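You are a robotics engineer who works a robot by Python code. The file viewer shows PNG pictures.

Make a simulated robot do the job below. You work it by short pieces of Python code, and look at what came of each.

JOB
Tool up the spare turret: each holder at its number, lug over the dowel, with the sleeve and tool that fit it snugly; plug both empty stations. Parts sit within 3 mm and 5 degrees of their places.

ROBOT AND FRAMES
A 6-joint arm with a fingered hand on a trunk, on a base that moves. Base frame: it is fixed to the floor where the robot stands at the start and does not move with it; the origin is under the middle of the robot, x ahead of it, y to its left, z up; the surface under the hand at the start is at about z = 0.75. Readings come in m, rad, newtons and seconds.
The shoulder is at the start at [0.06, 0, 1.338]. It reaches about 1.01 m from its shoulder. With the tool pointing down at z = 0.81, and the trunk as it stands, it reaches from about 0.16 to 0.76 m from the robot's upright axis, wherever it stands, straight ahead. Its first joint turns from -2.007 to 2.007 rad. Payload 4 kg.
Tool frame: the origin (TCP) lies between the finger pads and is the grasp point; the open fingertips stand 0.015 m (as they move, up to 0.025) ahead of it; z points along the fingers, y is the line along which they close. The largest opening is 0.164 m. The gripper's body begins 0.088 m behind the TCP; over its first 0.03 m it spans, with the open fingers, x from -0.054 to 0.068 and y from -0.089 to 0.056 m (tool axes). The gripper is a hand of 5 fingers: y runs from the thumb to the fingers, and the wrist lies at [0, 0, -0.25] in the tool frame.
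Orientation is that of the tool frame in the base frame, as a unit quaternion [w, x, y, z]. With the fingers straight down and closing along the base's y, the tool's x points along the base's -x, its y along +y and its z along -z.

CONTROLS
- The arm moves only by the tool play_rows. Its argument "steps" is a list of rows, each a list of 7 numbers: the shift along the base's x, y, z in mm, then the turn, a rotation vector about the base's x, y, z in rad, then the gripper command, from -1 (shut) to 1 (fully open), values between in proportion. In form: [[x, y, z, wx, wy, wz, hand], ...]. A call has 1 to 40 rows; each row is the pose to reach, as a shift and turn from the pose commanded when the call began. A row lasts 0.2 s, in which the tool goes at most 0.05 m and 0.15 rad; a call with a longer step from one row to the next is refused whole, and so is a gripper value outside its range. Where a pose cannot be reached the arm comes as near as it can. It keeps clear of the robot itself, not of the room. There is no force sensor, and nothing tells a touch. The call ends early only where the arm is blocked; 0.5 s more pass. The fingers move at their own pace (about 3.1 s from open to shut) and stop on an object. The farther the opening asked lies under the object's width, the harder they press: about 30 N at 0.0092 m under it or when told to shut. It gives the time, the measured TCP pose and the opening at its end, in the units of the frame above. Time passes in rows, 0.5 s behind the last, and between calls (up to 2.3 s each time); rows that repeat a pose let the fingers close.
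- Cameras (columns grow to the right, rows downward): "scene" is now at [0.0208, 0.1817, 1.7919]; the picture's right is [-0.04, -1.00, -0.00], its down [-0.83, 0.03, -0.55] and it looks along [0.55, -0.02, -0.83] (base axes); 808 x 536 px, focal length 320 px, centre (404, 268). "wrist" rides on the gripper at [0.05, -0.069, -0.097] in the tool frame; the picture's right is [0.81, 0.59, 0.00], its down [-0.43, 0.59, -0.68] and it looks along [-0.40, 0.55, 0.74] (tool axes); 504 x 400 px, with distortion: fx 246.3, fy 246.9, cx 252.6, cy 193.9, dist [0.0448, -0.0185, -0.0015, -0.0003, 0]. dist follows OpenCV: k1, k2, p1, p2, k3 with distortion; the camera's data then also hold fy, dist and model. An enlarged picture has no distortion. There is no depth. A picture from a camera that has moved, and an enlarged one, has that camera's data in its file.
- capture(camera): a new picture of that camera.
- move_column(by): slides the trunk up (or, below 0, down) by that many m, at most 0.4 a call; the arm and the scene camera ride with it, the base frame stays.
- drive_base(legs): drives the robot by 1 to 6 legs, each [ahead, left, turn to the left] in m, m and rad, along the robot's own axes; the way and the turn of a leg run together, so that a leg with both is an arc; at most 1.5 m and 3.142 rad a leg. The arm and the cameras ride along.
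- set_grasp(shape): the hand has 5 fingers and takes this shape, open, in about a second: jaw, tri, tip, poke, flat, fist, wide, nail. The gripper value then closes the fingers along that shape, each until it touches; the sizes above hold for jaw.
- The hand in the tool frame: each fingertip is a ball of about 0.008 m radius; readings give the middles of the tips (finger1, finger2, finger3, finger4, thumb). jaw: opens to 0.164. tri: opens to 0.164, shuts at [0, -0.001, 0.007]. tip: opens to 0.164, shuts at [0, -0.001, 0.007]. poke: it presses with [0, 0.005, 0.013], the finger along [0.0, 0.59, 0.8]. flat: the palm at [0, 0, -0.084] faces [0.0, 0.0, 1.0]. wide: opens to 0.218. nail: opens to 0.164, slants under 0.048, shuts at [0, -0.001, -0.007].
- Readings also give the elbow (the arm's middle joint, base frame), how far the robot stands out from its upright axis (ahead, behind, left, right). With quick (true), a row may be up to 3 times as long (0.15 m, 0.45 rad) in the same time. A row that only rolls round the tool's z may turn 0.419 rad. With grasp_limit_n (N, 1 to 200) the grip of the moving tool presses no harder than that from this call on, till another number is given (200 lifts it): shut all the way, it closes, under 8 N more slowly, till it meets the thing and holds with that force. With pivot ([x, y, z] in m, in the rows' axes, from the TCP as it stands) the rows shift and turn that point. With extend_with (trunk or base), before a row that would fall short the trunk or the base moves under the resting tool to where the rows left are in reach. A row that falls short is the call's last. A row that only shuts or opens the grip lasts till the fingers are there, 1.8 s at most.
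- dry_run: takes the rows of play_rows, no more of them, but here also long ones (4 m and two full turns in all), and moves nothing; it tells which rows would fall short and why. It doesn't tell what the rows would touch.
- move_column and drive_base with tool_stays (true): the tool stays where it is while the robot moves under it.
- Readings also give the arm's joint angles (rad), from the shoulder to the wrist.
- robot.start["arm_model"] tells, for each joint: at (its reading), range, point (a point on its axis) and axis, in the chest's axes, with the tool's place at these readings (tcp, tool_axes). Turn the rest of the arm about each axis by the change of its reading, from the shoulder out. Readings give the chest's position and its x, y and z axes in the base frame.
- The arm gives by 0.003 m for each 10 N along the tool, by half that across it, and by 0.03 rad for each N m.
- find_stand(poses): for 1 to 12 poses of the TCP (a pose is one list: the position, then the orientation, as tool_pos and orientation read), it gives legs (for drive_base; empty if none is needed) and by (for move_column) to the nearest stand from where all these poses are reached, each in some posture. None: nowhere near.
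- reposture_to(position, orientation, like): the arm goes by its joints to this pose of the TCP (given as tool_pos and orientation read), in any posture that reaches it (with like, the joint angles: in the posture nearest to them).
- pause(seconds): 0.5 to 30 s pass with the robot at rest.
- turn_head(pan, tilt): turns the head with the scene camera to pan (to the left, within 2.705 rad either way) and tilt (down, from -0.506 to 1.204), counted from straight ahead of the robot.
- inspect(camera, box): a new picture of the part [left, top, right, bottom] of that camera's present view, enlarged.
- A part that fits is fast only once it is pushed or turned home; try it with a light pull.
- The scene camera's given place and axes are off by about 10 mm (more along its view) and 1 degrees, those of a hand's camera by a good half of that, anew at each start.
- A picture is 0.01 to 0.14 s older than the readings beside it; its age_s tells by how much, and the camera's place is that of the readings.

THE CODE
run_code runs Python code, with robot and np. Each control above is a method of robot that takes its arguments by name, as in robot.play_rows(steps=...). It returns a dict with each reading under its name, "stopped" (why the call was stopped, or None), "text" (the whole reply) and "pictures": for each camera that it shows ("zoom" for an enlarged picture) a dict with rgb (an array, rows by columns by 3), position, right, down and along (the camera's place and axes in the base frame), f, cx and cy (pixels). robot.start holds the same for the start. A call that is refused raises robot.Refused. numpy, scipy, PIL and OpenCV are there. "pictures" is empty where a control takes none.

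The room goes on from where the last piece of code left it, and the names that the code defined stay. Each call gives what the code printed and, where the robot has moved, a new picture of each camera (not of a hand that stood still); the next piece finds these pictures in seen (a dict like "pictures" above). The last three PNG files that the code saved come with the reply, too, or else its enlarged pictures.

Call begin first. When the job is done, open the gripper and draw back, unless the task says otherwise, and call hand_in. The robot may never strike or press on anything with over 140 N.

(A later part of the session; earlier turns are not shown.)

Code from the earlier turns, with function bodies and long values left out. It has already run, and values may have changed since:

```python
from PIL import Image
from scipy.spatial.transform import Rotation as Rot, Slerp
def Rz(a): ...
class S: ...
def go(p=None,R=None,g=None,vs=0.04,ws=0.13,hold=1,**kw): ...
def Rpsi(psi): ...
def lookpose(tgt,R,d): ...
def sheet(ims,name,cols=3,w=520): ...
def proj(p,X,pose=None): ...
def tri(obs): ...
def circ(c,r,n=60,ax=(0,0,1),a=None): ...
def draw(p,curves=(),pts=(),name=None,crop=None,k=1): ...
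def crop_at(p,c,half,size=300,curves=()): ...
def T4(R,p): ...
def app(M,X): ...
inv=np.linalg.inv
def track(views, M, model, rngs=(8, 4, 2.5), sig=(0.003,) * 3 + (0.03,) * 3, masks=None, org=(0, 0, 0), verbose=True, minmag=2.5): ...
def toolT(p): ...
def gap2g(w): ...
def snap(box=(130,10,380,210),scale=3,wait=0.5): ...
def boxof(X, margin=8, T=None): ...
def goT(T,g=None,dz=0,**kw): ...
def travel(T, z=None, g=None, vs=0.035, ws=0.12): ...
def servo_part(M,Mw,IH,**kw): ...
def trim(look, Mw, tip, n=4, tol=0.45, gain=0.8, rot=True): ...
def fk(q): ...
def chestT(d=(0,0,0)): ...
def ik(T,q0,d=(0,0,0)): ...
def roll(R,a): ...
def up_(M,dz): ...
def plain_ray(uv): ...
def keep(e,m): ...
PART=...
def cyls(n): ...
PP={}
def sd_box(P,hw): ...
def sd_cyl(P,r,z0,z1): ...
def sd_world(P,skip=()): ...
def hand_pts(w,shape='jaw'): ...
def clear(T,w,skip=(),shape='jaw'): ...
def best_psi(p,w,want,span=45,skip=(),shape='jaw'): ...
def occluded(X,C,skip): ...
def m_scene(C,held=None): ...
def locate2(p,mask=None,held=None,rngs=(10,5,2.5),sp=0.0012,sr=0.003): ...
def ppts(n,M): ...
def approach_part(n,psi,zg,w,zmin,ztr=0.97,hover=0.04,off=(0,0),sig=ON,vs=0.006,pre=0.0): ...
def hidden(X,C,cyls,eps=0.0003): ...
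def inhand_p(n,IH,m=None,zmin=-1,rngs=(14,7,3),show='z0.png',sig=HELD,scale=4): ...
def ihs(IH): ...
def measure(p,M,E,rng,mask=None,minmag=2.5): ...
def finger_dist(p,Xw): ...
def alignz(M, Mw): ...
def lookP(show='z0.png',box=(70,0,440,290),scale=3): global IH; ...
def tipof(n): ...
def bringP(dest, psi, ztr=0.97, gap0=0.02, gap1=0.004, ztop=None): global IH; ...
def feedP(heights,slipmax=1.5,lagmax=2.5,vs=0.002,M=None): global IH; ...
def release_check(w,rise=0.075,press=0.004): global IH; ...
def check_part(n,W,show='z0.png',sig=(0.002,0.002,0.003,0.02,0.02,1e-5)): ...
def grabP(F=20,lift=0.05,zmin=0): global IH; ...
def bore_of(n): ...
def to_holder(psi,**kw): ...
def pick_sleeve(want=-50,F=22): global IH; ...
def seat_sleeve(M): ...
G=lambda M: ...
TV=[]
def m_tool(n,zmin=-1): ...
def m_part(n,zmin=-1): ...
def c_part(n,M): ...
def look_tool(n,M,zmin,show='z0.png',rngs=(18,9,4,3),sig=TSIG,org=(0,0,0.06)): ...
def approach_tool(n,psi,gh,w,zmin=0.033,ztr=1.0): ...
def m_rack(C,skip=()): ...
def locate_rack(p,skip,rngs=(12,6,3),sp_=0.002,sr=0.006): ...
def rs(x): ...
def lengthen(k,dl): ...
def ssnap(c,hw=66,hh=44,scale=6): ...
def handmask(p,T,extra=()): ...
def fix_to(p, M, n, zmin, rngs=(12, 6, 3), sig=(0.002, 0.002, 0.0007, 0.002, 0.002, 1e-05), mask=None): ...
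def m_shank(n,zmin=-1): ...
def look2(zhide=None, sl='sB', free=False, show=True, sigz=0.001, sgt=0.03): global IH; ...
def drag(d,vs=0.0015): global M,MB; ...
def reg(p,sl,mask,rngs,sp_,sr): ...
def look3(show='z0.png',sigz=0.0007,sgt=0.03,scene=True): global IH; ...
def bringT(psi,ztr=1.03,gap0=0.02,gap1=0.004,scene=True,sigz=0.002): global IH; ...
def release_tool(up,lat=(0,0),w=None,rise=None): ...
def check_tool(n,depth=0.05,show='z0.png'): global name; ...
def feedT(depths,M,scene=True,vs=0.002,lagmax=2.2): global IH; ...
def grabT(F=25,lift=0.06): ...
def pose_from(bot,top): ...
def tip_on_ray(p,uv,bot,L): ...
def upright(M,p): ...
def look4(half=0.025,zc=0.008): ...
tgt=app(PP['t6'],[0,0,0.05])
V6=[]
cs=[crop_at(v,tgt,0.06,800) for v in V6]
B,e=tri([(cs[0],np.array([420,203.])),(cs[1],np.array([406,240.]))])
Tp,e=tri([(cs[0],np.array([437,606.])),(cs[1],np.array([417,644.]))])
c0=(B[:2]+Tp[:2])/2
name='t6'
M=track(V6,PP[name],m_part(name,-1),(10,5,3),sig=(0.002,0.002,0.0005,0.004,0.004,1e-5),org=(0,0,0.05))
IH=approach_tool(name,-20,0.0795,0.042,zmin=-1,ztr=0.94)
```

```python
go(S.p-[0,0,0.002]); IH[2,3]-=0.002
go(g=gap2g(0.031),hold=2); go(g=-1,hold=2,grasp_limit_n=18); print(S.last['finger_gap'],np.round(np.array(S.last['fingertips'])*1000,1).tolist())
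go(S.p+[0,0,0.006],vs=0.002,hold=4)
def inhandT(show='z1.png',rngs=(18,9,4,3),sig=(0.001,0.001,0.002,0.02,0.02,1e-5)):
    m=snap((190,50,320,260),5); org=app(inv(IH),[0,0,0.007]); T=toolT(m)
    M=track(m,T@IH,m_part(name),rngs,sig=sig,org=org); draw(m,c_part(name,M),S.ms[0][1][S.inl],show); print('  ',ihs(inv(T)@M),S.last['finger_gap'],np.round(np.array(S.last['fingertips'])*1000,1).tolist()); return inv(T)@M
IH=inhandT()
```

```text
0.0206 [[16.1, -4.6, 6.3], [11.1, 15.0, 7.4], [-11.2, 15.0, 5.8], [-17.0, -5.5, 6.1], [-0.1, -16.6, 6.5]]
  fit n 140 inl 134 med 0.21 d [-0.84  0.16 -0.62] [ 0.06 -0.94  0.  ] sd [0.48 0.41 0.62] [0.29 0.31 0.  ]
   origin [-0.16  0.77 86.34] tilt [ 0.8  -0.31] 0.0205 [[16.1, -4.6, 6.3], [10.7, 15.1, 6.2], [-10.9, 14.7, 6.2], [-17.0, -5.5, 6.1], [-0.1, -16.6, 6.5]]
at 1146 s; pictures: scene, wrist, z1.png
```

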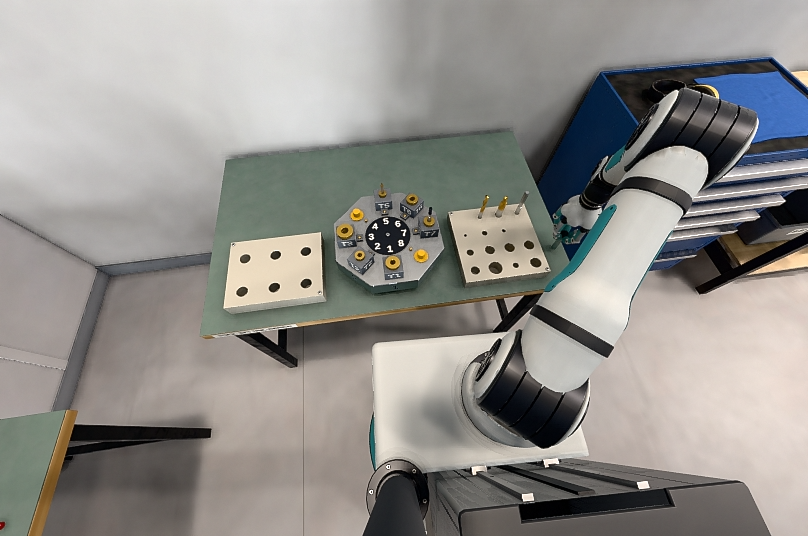

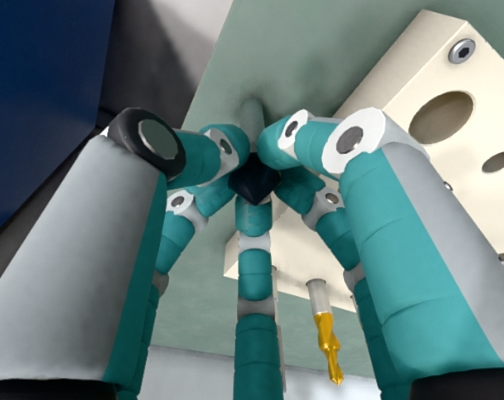

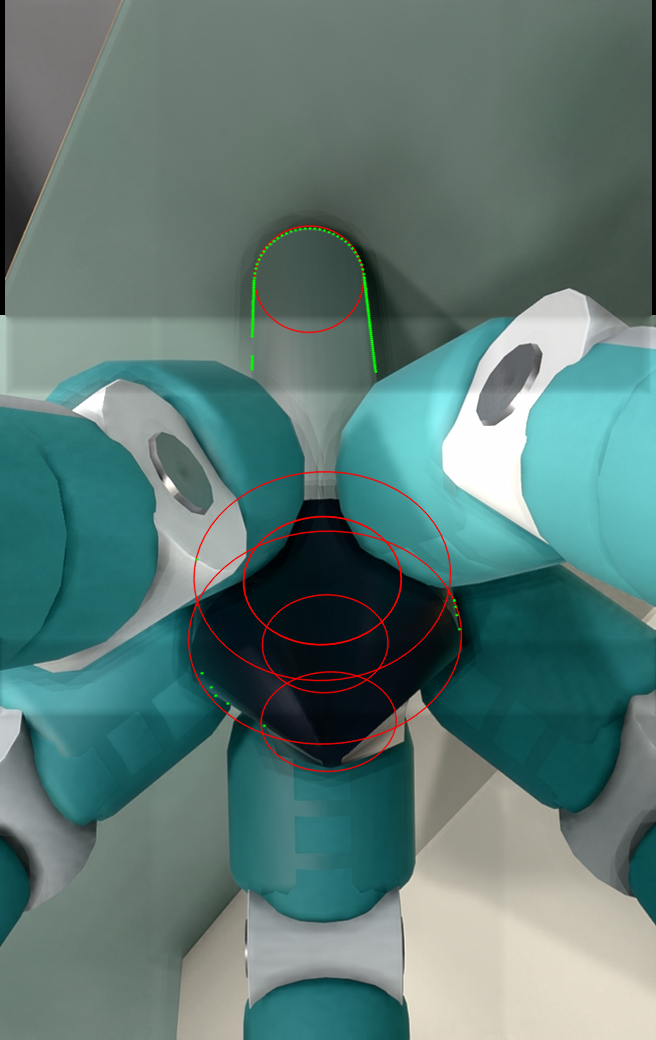

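```python
IH[:3,3]=[0.0003,0.0003,0.083]; IH[:3,:3]=Rot.from_rotvec(np.cross(IH[:3,2],[0,0,-1])).as_matrix()@IH[:3,:3]
IH=inhandT(rngs=(9,5,3))
go(S.p+[0,0.012,0.004],vs=0.003,hold=8); IH=inhandT('z0.png',rngs=(9,5,3))
```

```text
fit n 133 inl 131 med 0.04 d [ 0.08  0.71 -1.13] [-0.7   0.16 -0.  ] sd [0.43 0.39 0.6 ] [0.26 0.26 0.  ]
   origin [ 0.35  0.05 84.12] tilt [0.09 0.71] 0.0205 [[16.1, -4.6, 6.3], [10.7, 15.1, 6.2], [-10.9, 14.7, 6.2], [-17.0, -5.5, 6.1], [-0.1, -16.6, 6.5]]
  fit n 106 inl 106 med 0.09 d [-0.07 -0.   -1.76] [ 0.32 -0.33  0.  ] sd [0.43 0.38 0.75] [0.23 0.25 0.  ]
   origin [ 0.14  0.56 85.88] tilt [0.29 0.3 ] 0.0205 [[16.1, -4.6, 6.3], [10.2, 15.4, 6.5], [-10.9, 14.7, 6.2], [-17.0, -5.5, 6.1], [-0.1, -16.6, 6.5]]
at 1149 s; pictures: scene, wrist, z1.png, z0.png
```

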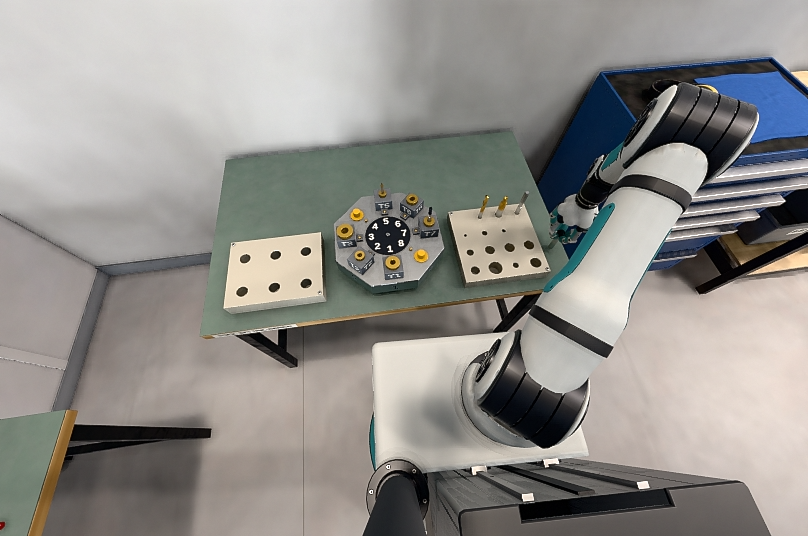

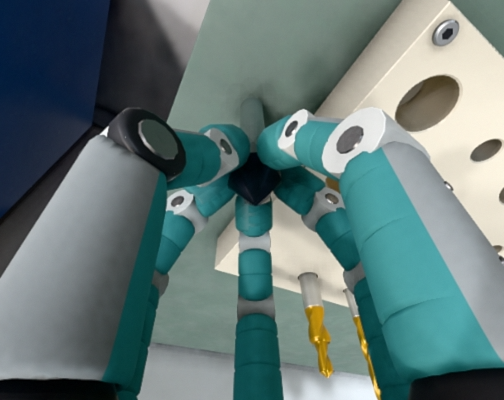

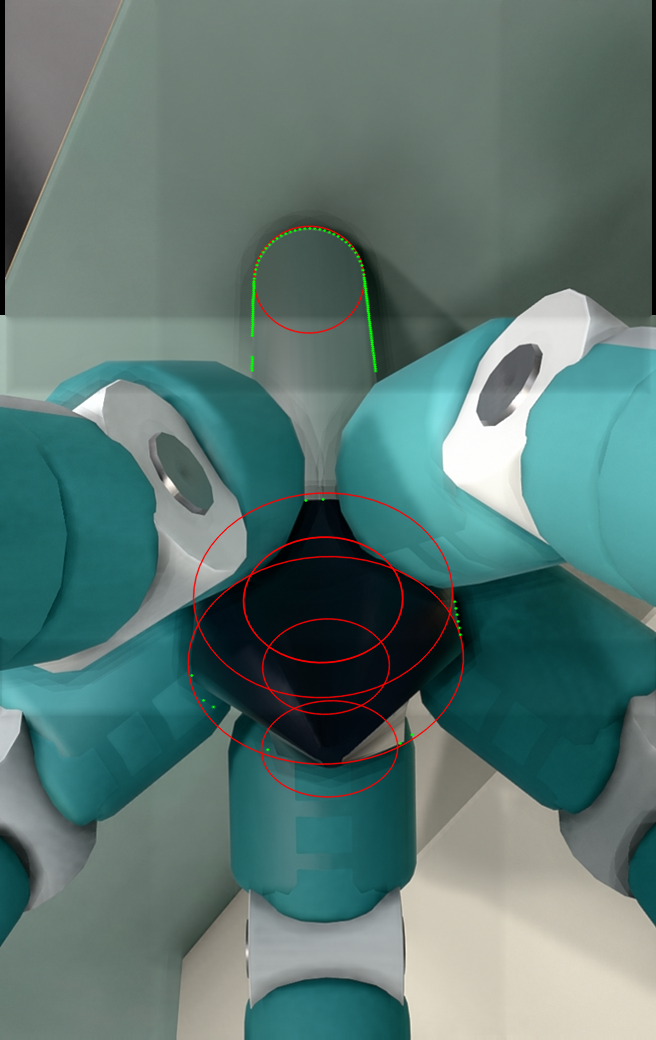

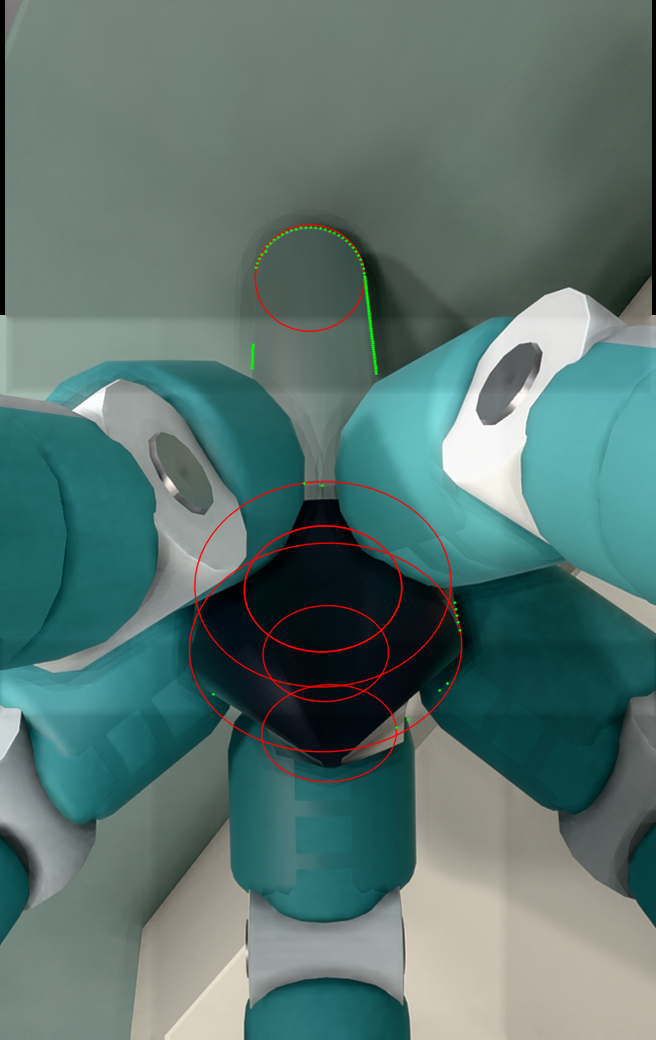

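```python
IH[:3,3]=[0.0003,0.0002,0.084]
def bringT1(psi,ztr=1.04,gap0=0.02,scene=True,sigz=0.002):
    global IH
    sl=PART[name]['to']; top=PP[sl][:3,3]+[0,0,0.012]; S.zhide=None
    Mh=Rpsi(psi)@IH[:3,:3]; W=lambda gp:T4(Rz(np.degrees(np.arctan2(Mh[1,0],Mh[0,0]))),top+[0,0,gp]); S.W0=W(0)
    print('  clear when seated',clear(W(-0.052)@inv(IH),2*max(c[0] for c in cyls(name))+0.018,skip=[name]))
    Tt=W(gap0)@inv(IH); go(np.r_[S.p[:2],ztr],vs=0.015); travel(Tt,z=max(ztr,Tt[2,3]),vs=0.025)
    if S.stopped: return
    goT(Tt,vs=0.012); r=look3(sigz=sigz,scene=scene); print(S.last['finger_gap'],np.round(np.array(S.last['fingertips'])*1000,1).tolist()); return r
def bringT2(M,gap1=0.004,scene=True,tol=0.45):
    IHa=IH.copy(); servo_part(M,up_(S.W0,gap1+0.001),IH,vs=0.005)
    def look():
        r=look3(scene=scene)
        if np.linalg.norm(IH[:3,3]-IHa[:3,3])>0.0025: raise RuntimeError('the pose in the hand has jumped')
        return r
    r=trim(look,up_(S.W0,gap1),np.zeros(3),gain=0.6,tol=tol,n=5); S.zhide=S.W0[2,3]; return r
r=bringT1(60)
```

```text
clear when seated (np.float64(0.019549792354093213), 'sF')
   n 402 1487 130 148 end [ 1.3  0.1 19.9] [ 0.1 -0.4] | origin [ 0.26  0.02 85.  ] tilt [0.41 0.23]
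0.0208 [[16.1, -4.6, 6.3], [10.1, 15.0, 5.4], [-10.9, 14.7, 6.2], [-17.0, -5.5, 6.1], [-0.1, -16.6, 6.5]]
at 1160 s; pictures: scene, wrist, z0.png
```

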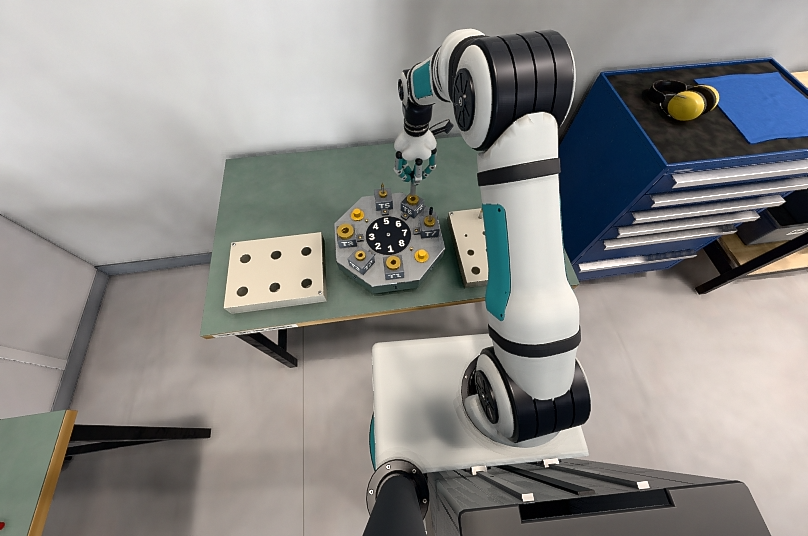

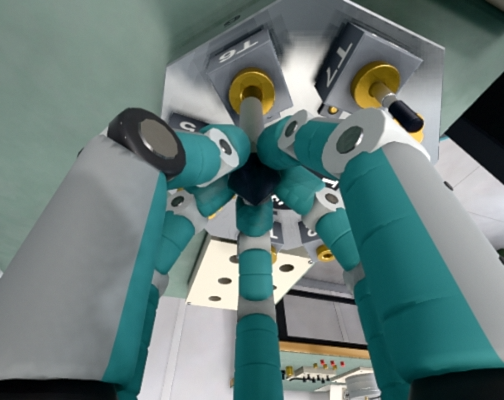

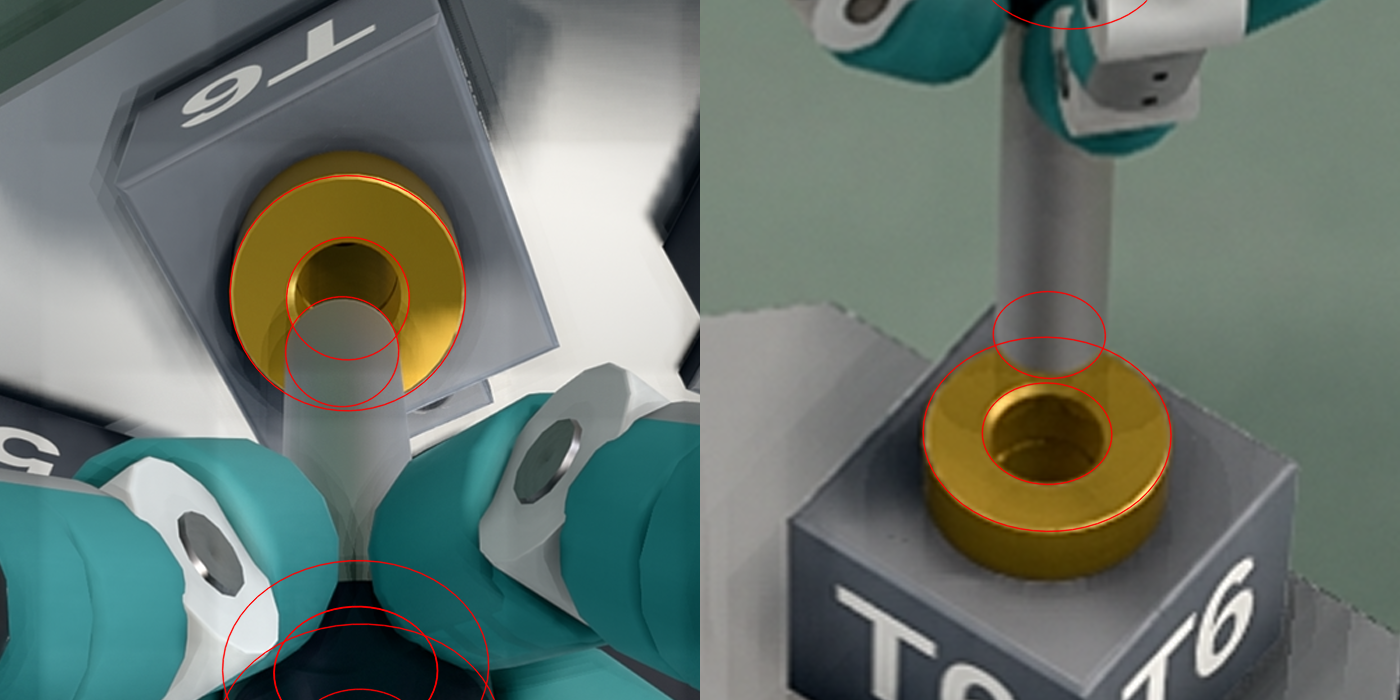

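```python
r=bringT2(r[1])
```

```text
n 345 1484 126 132 end [-0.1 -0.3  3.3] [ 0.1 -0. ] | origin [ 0.17  0.28 85.33] tilt [ 0.51 -0.19]
   >> tip err [-0.15 -0.35 -0.69] rot [0.01 0.06 0.21]
at 1162 s; pictures: scene, wrist, z0.png
```

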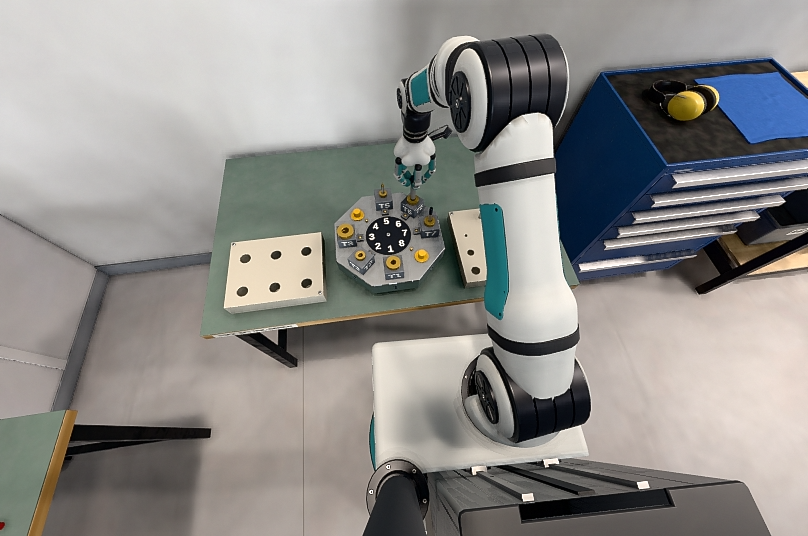

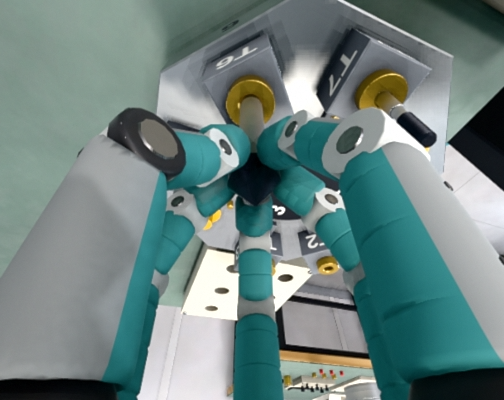

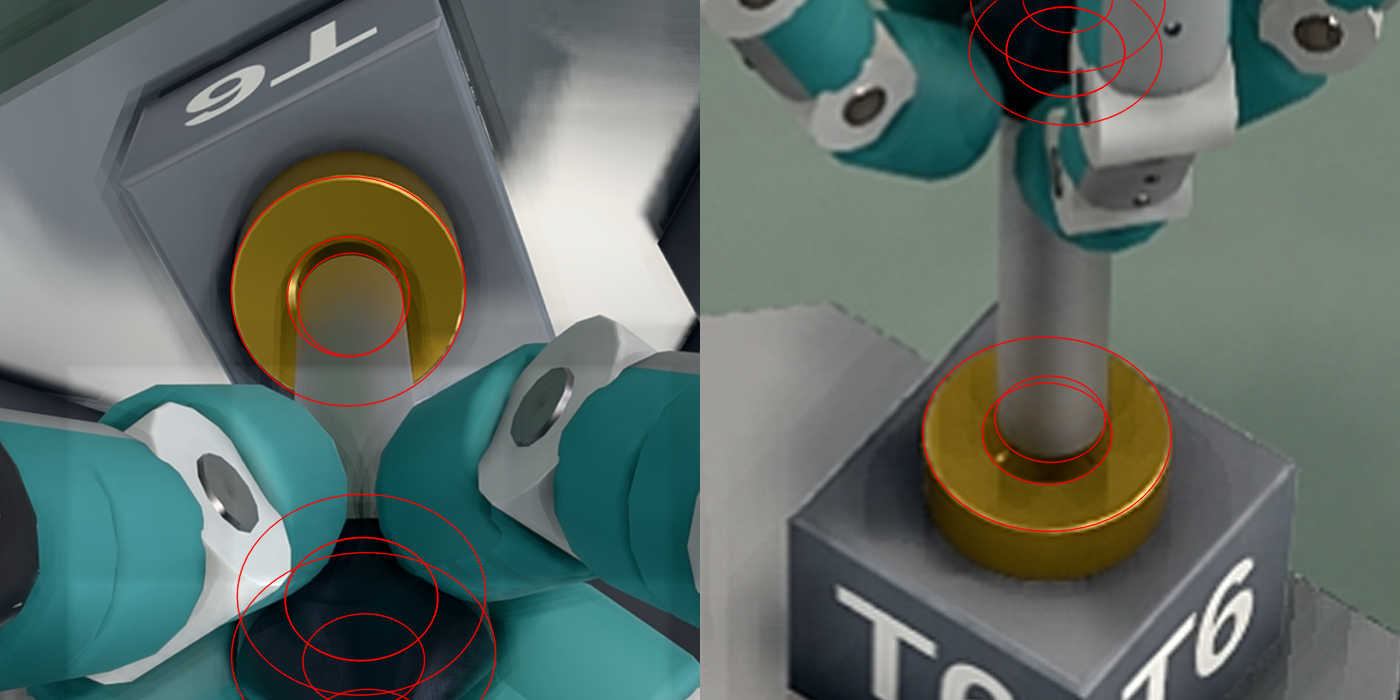

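```python
ok,M=feedT([4,14,28,40,46,50,53],r[1]); print(ok)
```

```text
n 315 1452 103 95 end [-0.3  0.1 -3.9] [ 0.3 -0.3] | origin [ 0.13  0.42 86.15] tilt [ 0.63 -0.52]
  depth 4 lag 0.1 slip 0.8 gap 0.0208 cmd-hand z -0.5
   n 292 1446 55 52 end [ -0.2   0.2 -14.5] [ 0.8 -0.5] | origin [ 0.14  0.88 86.21] tilt [ 0.63 -1.03]
  depth 14 lag -0.5 slip 0.1 gap 0.0208 cmd-hand z -0.1
   n 228 1449 15 34 end [  0.3   0.4 -27.8] [ 0.8 -0.5] | origin [-0.1   0.58 86.27] tilt [ 0.62 -1.04]
  depth 28 lag 0.2 slip 0.1 gap 0.0209 cmd-hand z -0.3
   n 190 1428 13 1 end [  0.   -0.3 -40.3] [ 1.  -0.5] | origin [ 0.02  0.39 86.28] tilt [ 0.62 -1.04]
  depth 40 lag -0.3 slip 0.0 gap 0.0209 cmd-hand z -0.0
   n 161 1413 15 0 end [  0.2  -0.5 -46.2] [ 0.9 -0.6] | origin [ 0.09  0.44 86.28] tilt [ 0.62 -1.04]
  depth 46 lag -0.2 slip -0.0 gap 0.0209 cmd-hand z 0.2
   n 212 1404 17 0 end [  0.3  -0.7 -49.4] [ 0.9 -0.7] | origin [ 0.31  0.37 86.31] tilt [ 0.62 -1.04]
  depth 50 lag 0.6 slip 0.0 gap 0.0209 cmd-hand z -0.4
   n 150 1395 13 0 end [  0.3  -0.4 -51.7] [ 0.8 -0.6] | origin [ 0.04  0.48 86.27] tilt [ 0.62 -1.04]
  depth 53 lag 1.3 slip -0.0 gap 0.0209 cmd-hand z -1.7
True
at 1174 s; pictures: scene, wrist, z0.png
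```

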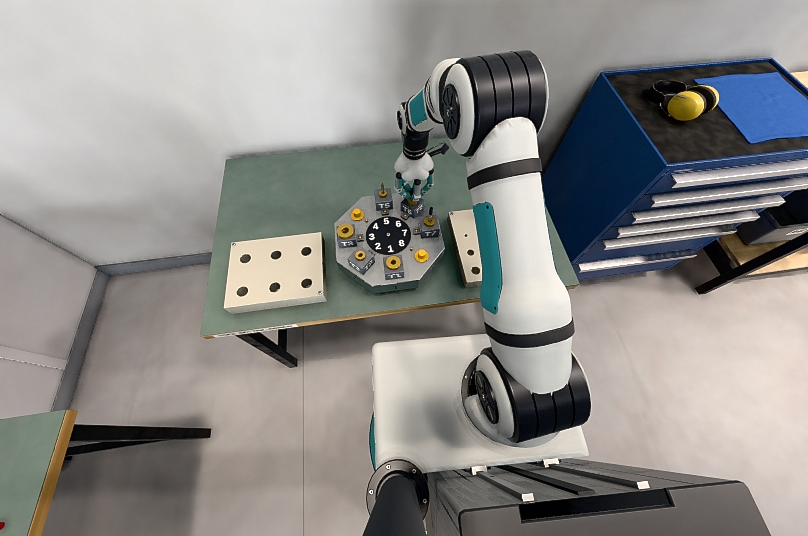

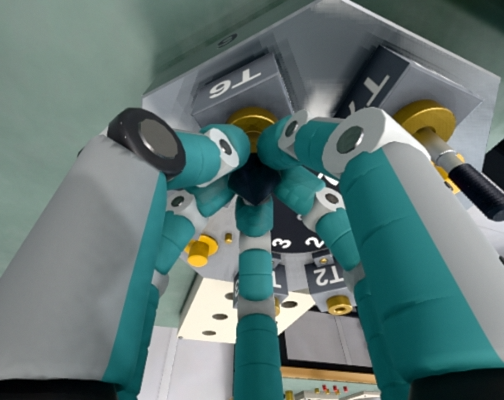

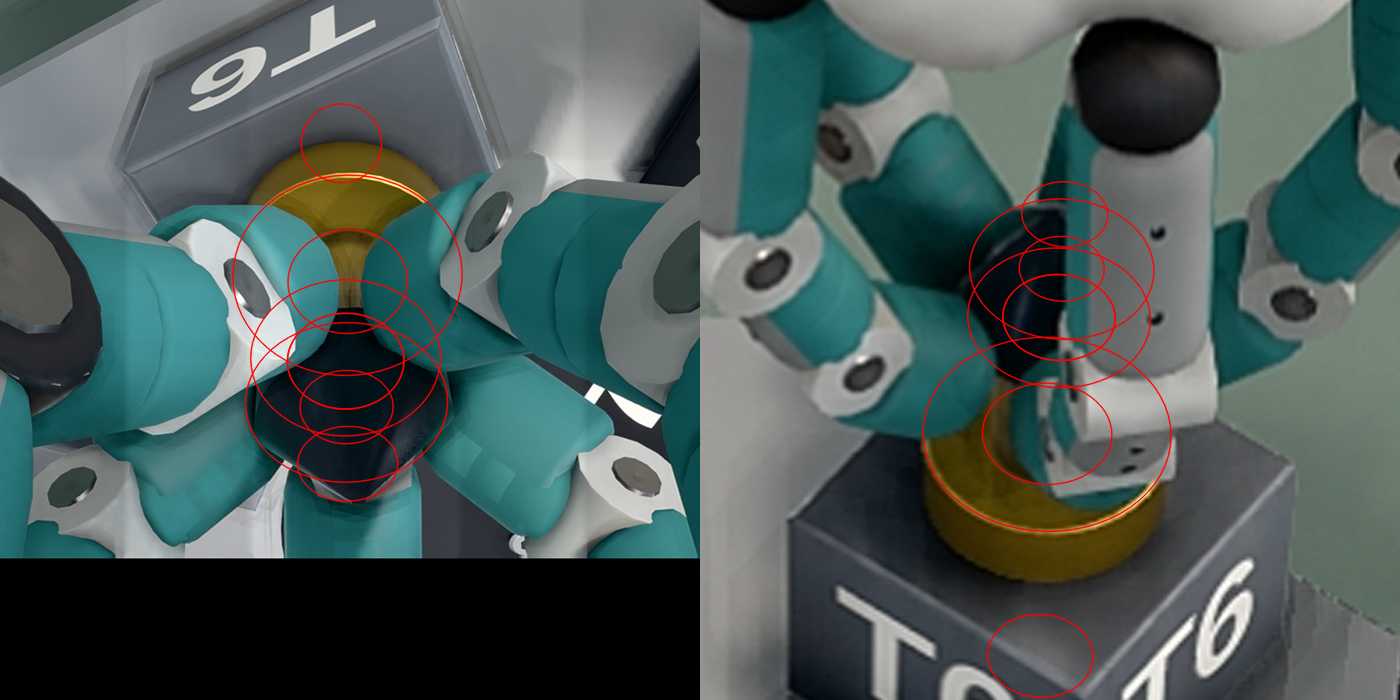

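```python
M=release_tool(0.0015,w=0.044)
```

```text
t6 end [  0.   -0.1 -49.3] tilt [ 0.1 -0.1] n 120
at 1180 s; pictures: scene, wrist, z0.png
```

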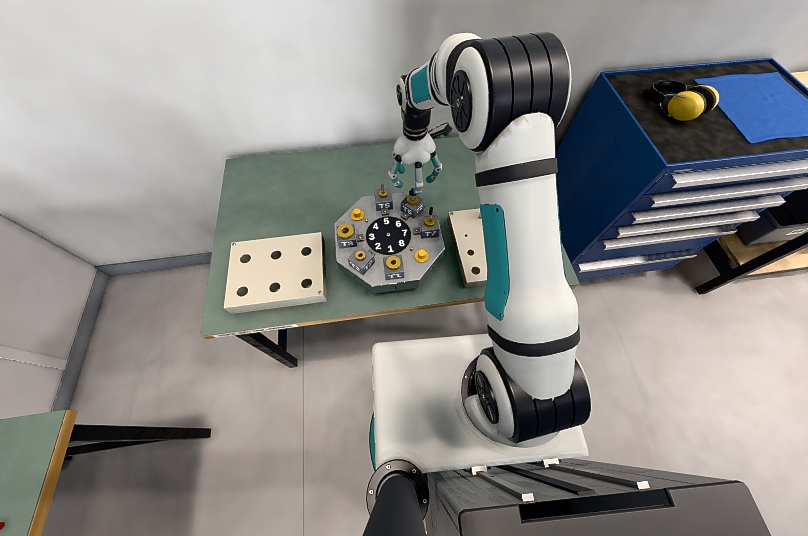

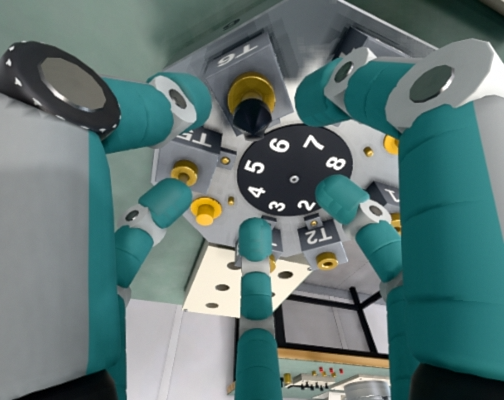

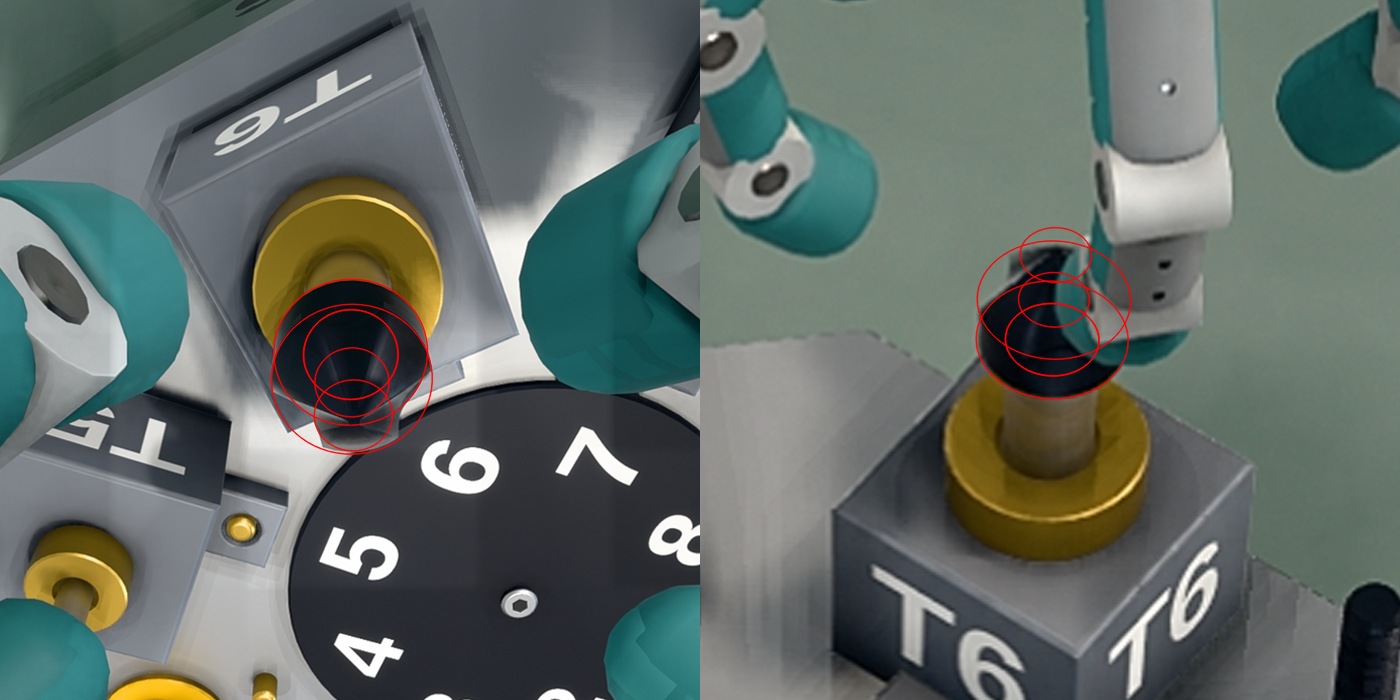

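```python
for k in ('t3','t4','t5'): lengthen(k,-0.001)
Z0=PP['t5'][2,3]; X,e=tri([(TV[0],np.array([712,714.])),(TV[1],np.array([303,607.]))]); print(Z0,X,e)
PART['t5']['head']=(0.0069,X[2]-Z0,0.8935-Z0); PART['t5']['Lt']=0.8935-Z0
go(np.r_[S.p[:2],1.01],vs=0.015)
name='t5'; gh=0.113; psi=best_psi(app(PP[name],[0,0,gh+0.007]),0.030,-20,skip=[name])
IH=approach_tool(name,psi,gh,0.030,zmin=0.041,ztr=1.0); print(ihs(IH))
```

```text
0.7535 [ 0.6731 -0.3998  0.8488] [2.9151720568629216, 3.3061666676844554]
  psi -11 clearance 14.0 mm to t4
  clear (np.float64(0.013962123871133096), 't4')
  fit n 183 inl 172 med 0.18 d [ 2.63 -1.7   0.21] [-0.05 -0.08  0.  ] sd [0.17 0.17 0.45] [0.19 0.19 0.  ]
  hover err (array([-1.03,  1.6 , 43.65]), array([-0.02, -0.1 , -0.08]))
  fit n 207 inl 196 med 0.18 d [-0.65 -0.24  0.44] [ 0.06 -0.06  0.  ] sd [0.15 0.15 0.34] [0.18 0.19 0.  ]
  err [-0.17  0.77 -0.43] [ 0.6733 -0.4007  0.7541]
  fit n 225 inl 201 med 0.10 d [-0.38 -0.44  0.04] [ 0.16 -0.06  0.  ] sd [0.15 0.15 0.32] [0.18 0.18 0.  ]
  err [ 0.76  0.4  -2.07] [ 0.673  -0.401   0.7542]
  fit n 223 inl 204 med 0.08 d [1.18 1.3  0.07] [ 0.09 -0.07  0.  ] sd [0.15 0.14 0.33] [0.17 0.18 0.  ]
  err [-0.24  0.29 -0.55] [ 0.6743 -0.3996  0.7543]
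origin [ -0.57   0.23 119.45] tilt [ 0.14 -0.24]
at 1193 s; pictures: scene, wrist, z1.png, z0.png
```

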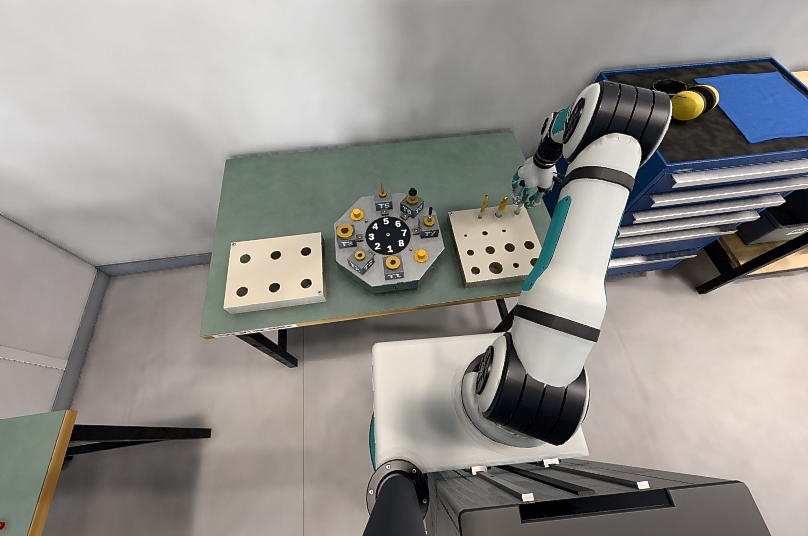

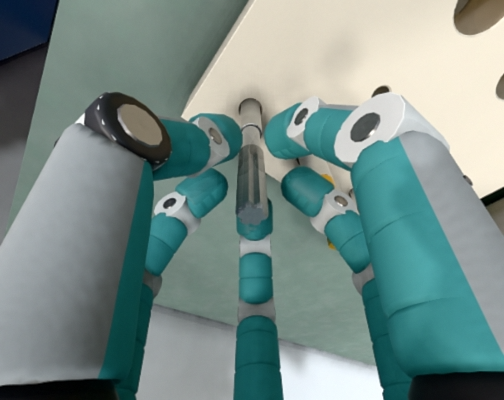

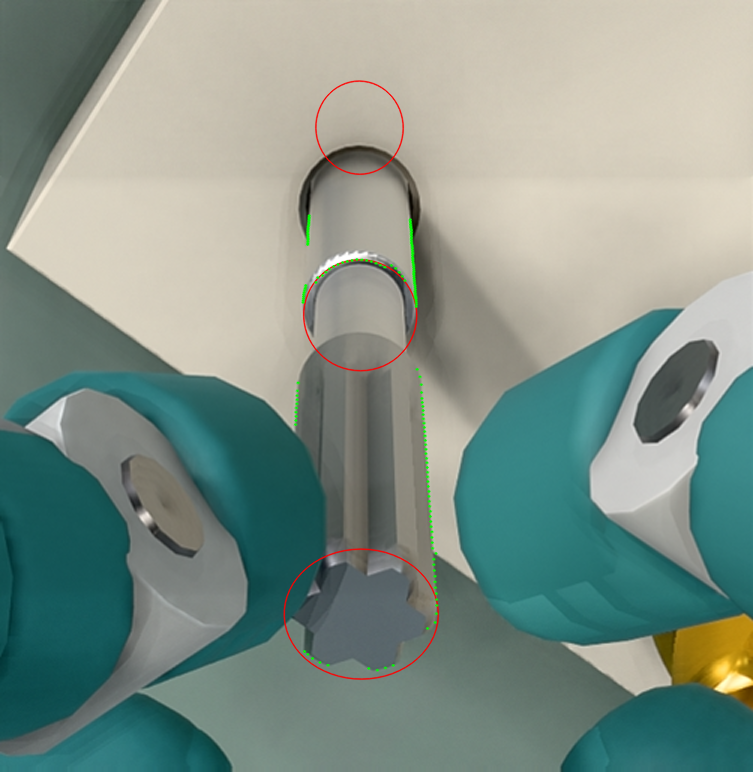

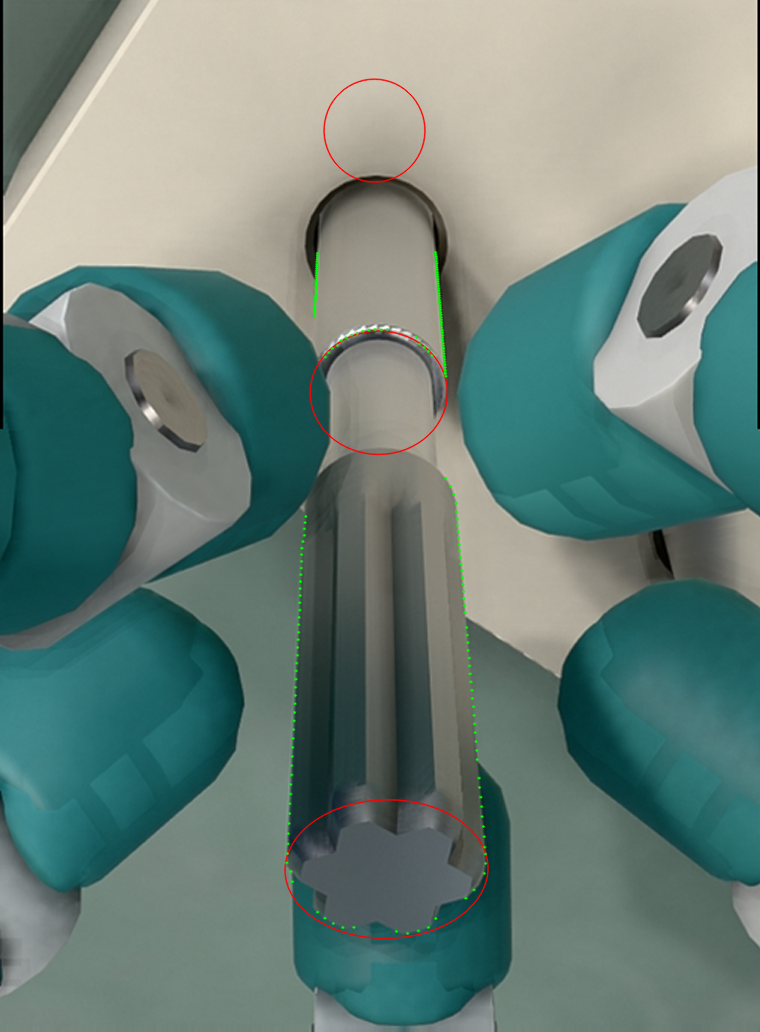

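```python
def grabT(F=20,lift=0.062):
    go(g=-1,hold=2,grasp_limit_n=F); f0=np.array(S.last['fingertips']); print('  gap',S.last['finger_gap'],np.round(f0*1000,1).tolist())
    go(S.p+[0,0,0.012],vs=0.003,hold=16); f1=np.array(S.last['fingertips']); print('  gap',S.last['finger_gap'],np.round(f1*1000,1).tolist())
    if np.abs(f1-f0).max()>0.003: print('fingers moved'); return IH
    go(S.p+[0,0,lift-0.012],vs=0.005); print('  gap',S.last['finger_gap'])
    m=snap((190,40,320,300),5); I0=IH.copy(); I0[2,3]-=0.003; org=app(inv(I0),[0,0,0.007]); T=toolT(m)
    M=track(m,T@I0,m_shank(name),(24,12,6,3),sig=(0.001,0.001,0.002,0.015,0.015,1e-5),org=org); draw(m,c_part(name,M),S.ms[0][1][S.inl],'z1.png'); print('  ',ihs(inv(T)@M)); return inv(T)@M
IH=grabT()
```

```text
gap 0.0097 [[11.9, -3.7, 6.3], [6.9, 10.6, 5.7], [-6.9, 8.5, 6.1], [-10.1, -3.7, 7.1], [0.4, -10.9, 5.9]]
  gap 0.0097 [[11.9, -3.7, 6.3], [6.9, 10.6, 5.7], [-6.9, 8.5, 6.1], [-10.1, -3.7, 7.1], [0.4, -10.9, 5.9]]
  gap 0.0097
  fit n 247 inl 239 med 0.03 d [-1.28  1.91 -2.27] [-0.09  0.15  0.  ] sd [0.43 0.43 1.08] [0.31 0.31 0.  ]
   origin [  1.29   1.65 118.71] tilt [ 0.01 -0.13]
at 1203 s; pictures: scene, wrist, z1.png
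```

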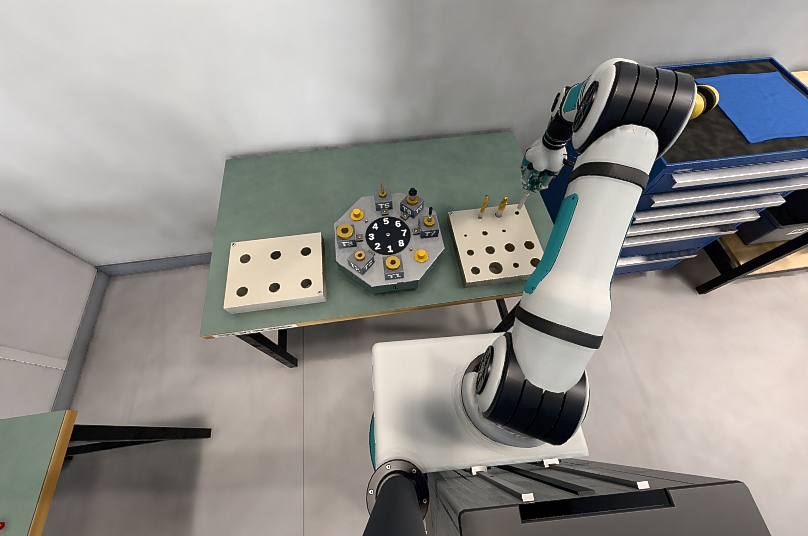

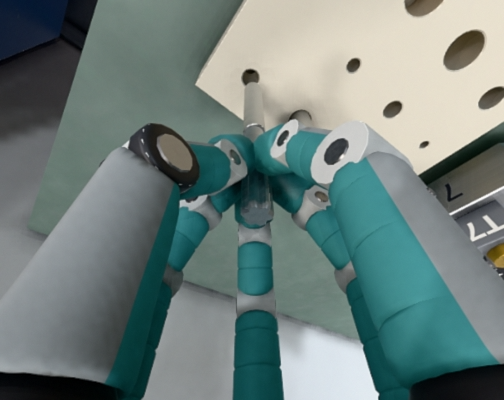

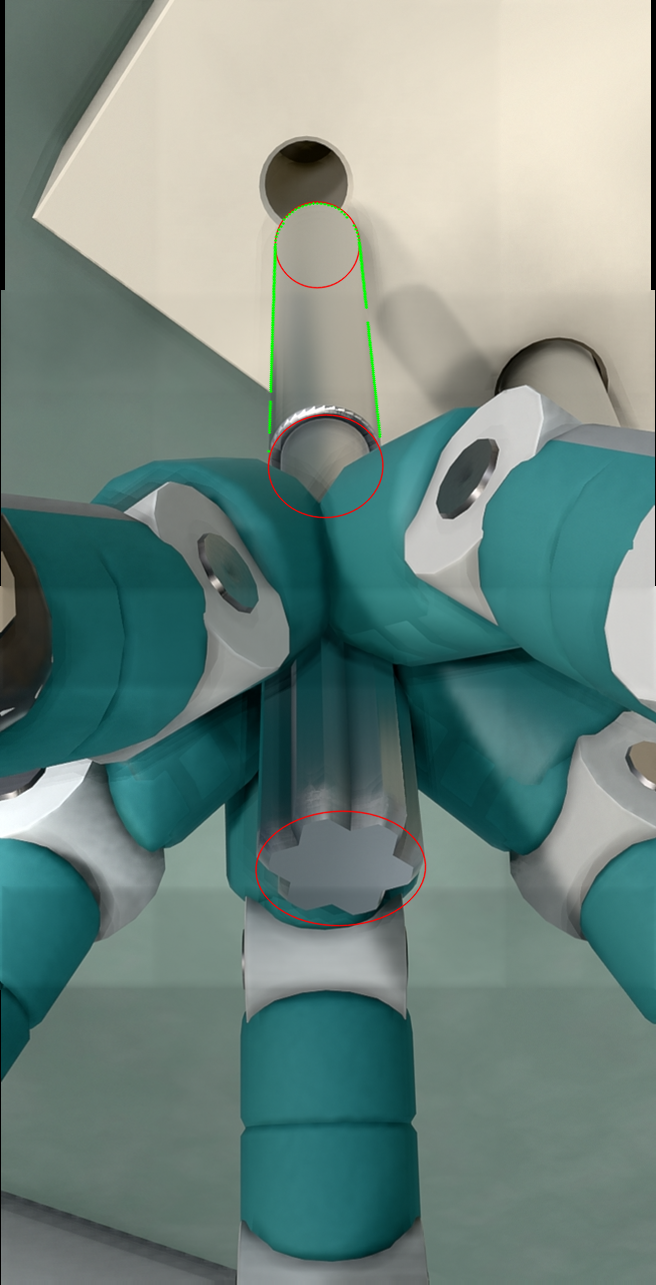

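```python
r=bringT1(39,ztr=1.075)
```

```text
clear when seated (np.float64(0.05171314812573466), 'sE')
   n 608 1171 307 249 end [-0.1 -1.7 20.4] [0.8 0.1] | origin [  2.13   1.66 119.15] tilt [-0.29 -0.36]
0.0098 [[11.9, -3.7, 6.3], [7.6, 9.6, 6.4], [-6.9, 8.5, 6.1], [-10.1, -3.7, 7.1], [0.4, -10.9, 5.9]]
at 1212 s; pictures: scene, wrist, z0.png
```

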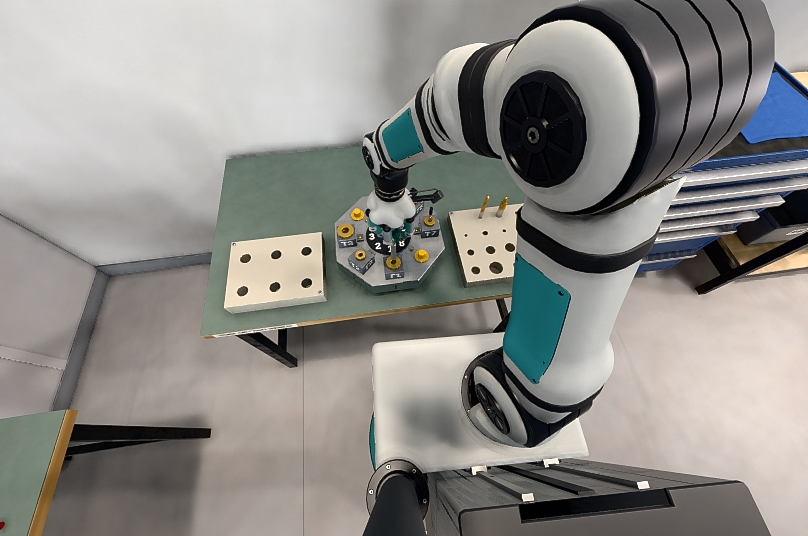

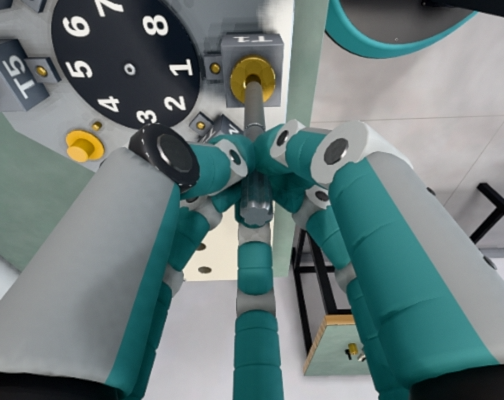

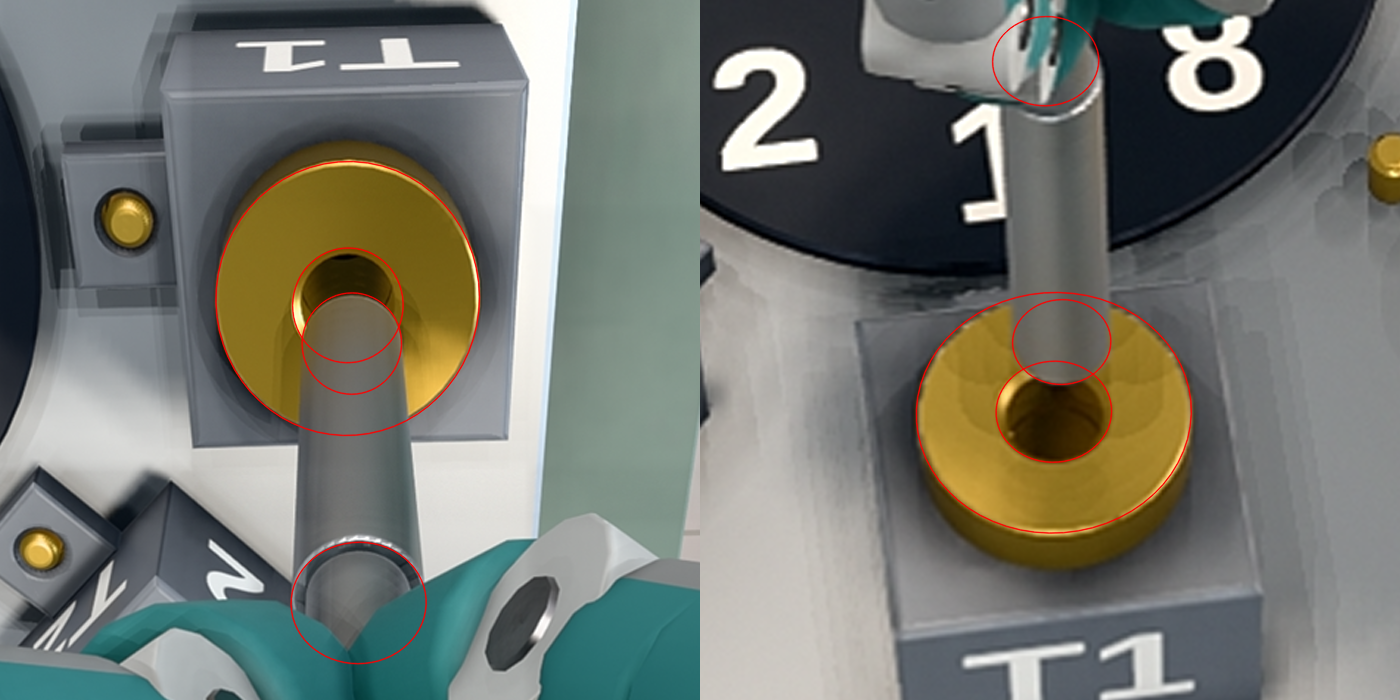

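```python
r=bringT2(r[1]); Image.open('z0.png').save('z2.png')
e=(r[1][:3,3]-S.W0[:3,3])*1000
if np.hypot(*e[:2])<0.7: ok,M=feedT([4,14,28,40,46,50,53],r[1]); print(ok)
```

```text
n 526 1082 307 246 end [0.5 0.9 4.8] [ 0.1 -0.1] | origin [  2.42   1.71 119.01] tilt [-0.42 -0.4 ]
   >> tip err [0.52 0.93 0.85] rot [0.09 0.08 0.25]
   n 527 1083 306 245 end [0.5 0.9 4.9] [ 0.1 -0.1] | origin [  2.42   1.71 118.98] tilt [-0.42 -0.4 ]
   >> tip err [0.5  0.92 0.9 ] rot [0.09 0.09 0.25]
   n 529 1082 305 239 end [0.4 0.1 4.3] [ 0.1 -0. ] | origin [  2.38   1.62 119.03] tilt [-0.41 -0.32]
   >> tip err [0.4  0.1  0.27] rot [0.04 0.05 0.23]
   n 509 1020 259 186 end [-0.2  0.3 -4.1] [-0.2  0.2] | origin [  2.35   1.03 118.82] tilt [-0.34 -0.09]
  depth 4 lag -0.1 slip -0.2 gap 0.0099 cmd-hand z -0.5
   n 465 975 231 156 end [ -0.2  -0.1 -13.7] [-0.  -0.4] | origin [  1.94   2.07 118.83] tilt [-0.13 -0.61]
  depth 14 lag 0.3 slip 0.0 gap 0.0099 cmd-hand z -0.8
   n 444 955 178 96 end [ -0.2   0.6 -28.4] [ 0.2 -0.3] | origin [  2.45   1.92 118.82] tilt [-0.32 -0.63]
  depth 28 lag -0.4 slip -0.0 gap 0.0099 cmd-hand z -0.4
   n 374 910 142 54 end [  0.2   0.6 -39.7] [ 0.  -0.6] | origin [  2.38   2.78 118.84] tilt [-0.26 -1.09]
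  depth 40 lag 0.3 slip 0.0 gap 0.0099 cmd-hand z -0.8
   n 344 883 116 33 end [  0.2   0.6 -46.9] [-0.2 -0.7] | origin [  1.97   2.82 118.88] tilt [-0.02 -1.09]
  depth 46 lag -0.9 slip 0.0 gap 0.0094 cmd-hand z 0.1
   n 350 885 102 21 end [  0.2   0.8 -49.4] [ 0.  -0.8] | origin [  2.19   3.22 118.88] tilt [-0.1  -1.25]
  depth 50 lag 0.6 slip 0.0 gap 0.0096 cmd-hand z -0.5
   n 354 876 103 24 end [  0.2   0.9 -50. ] [ 0.1 -0.6] | origin [  2.73   3.22 118.83] tilt [-0.37 -1.16]
  depth 53 lag 3.0 slip -0.0 gap 0.0095 cmd-hand z -3.5
  halt
False
at 1228 s; pictures: scene, wrist, z2.png, z0.png
```

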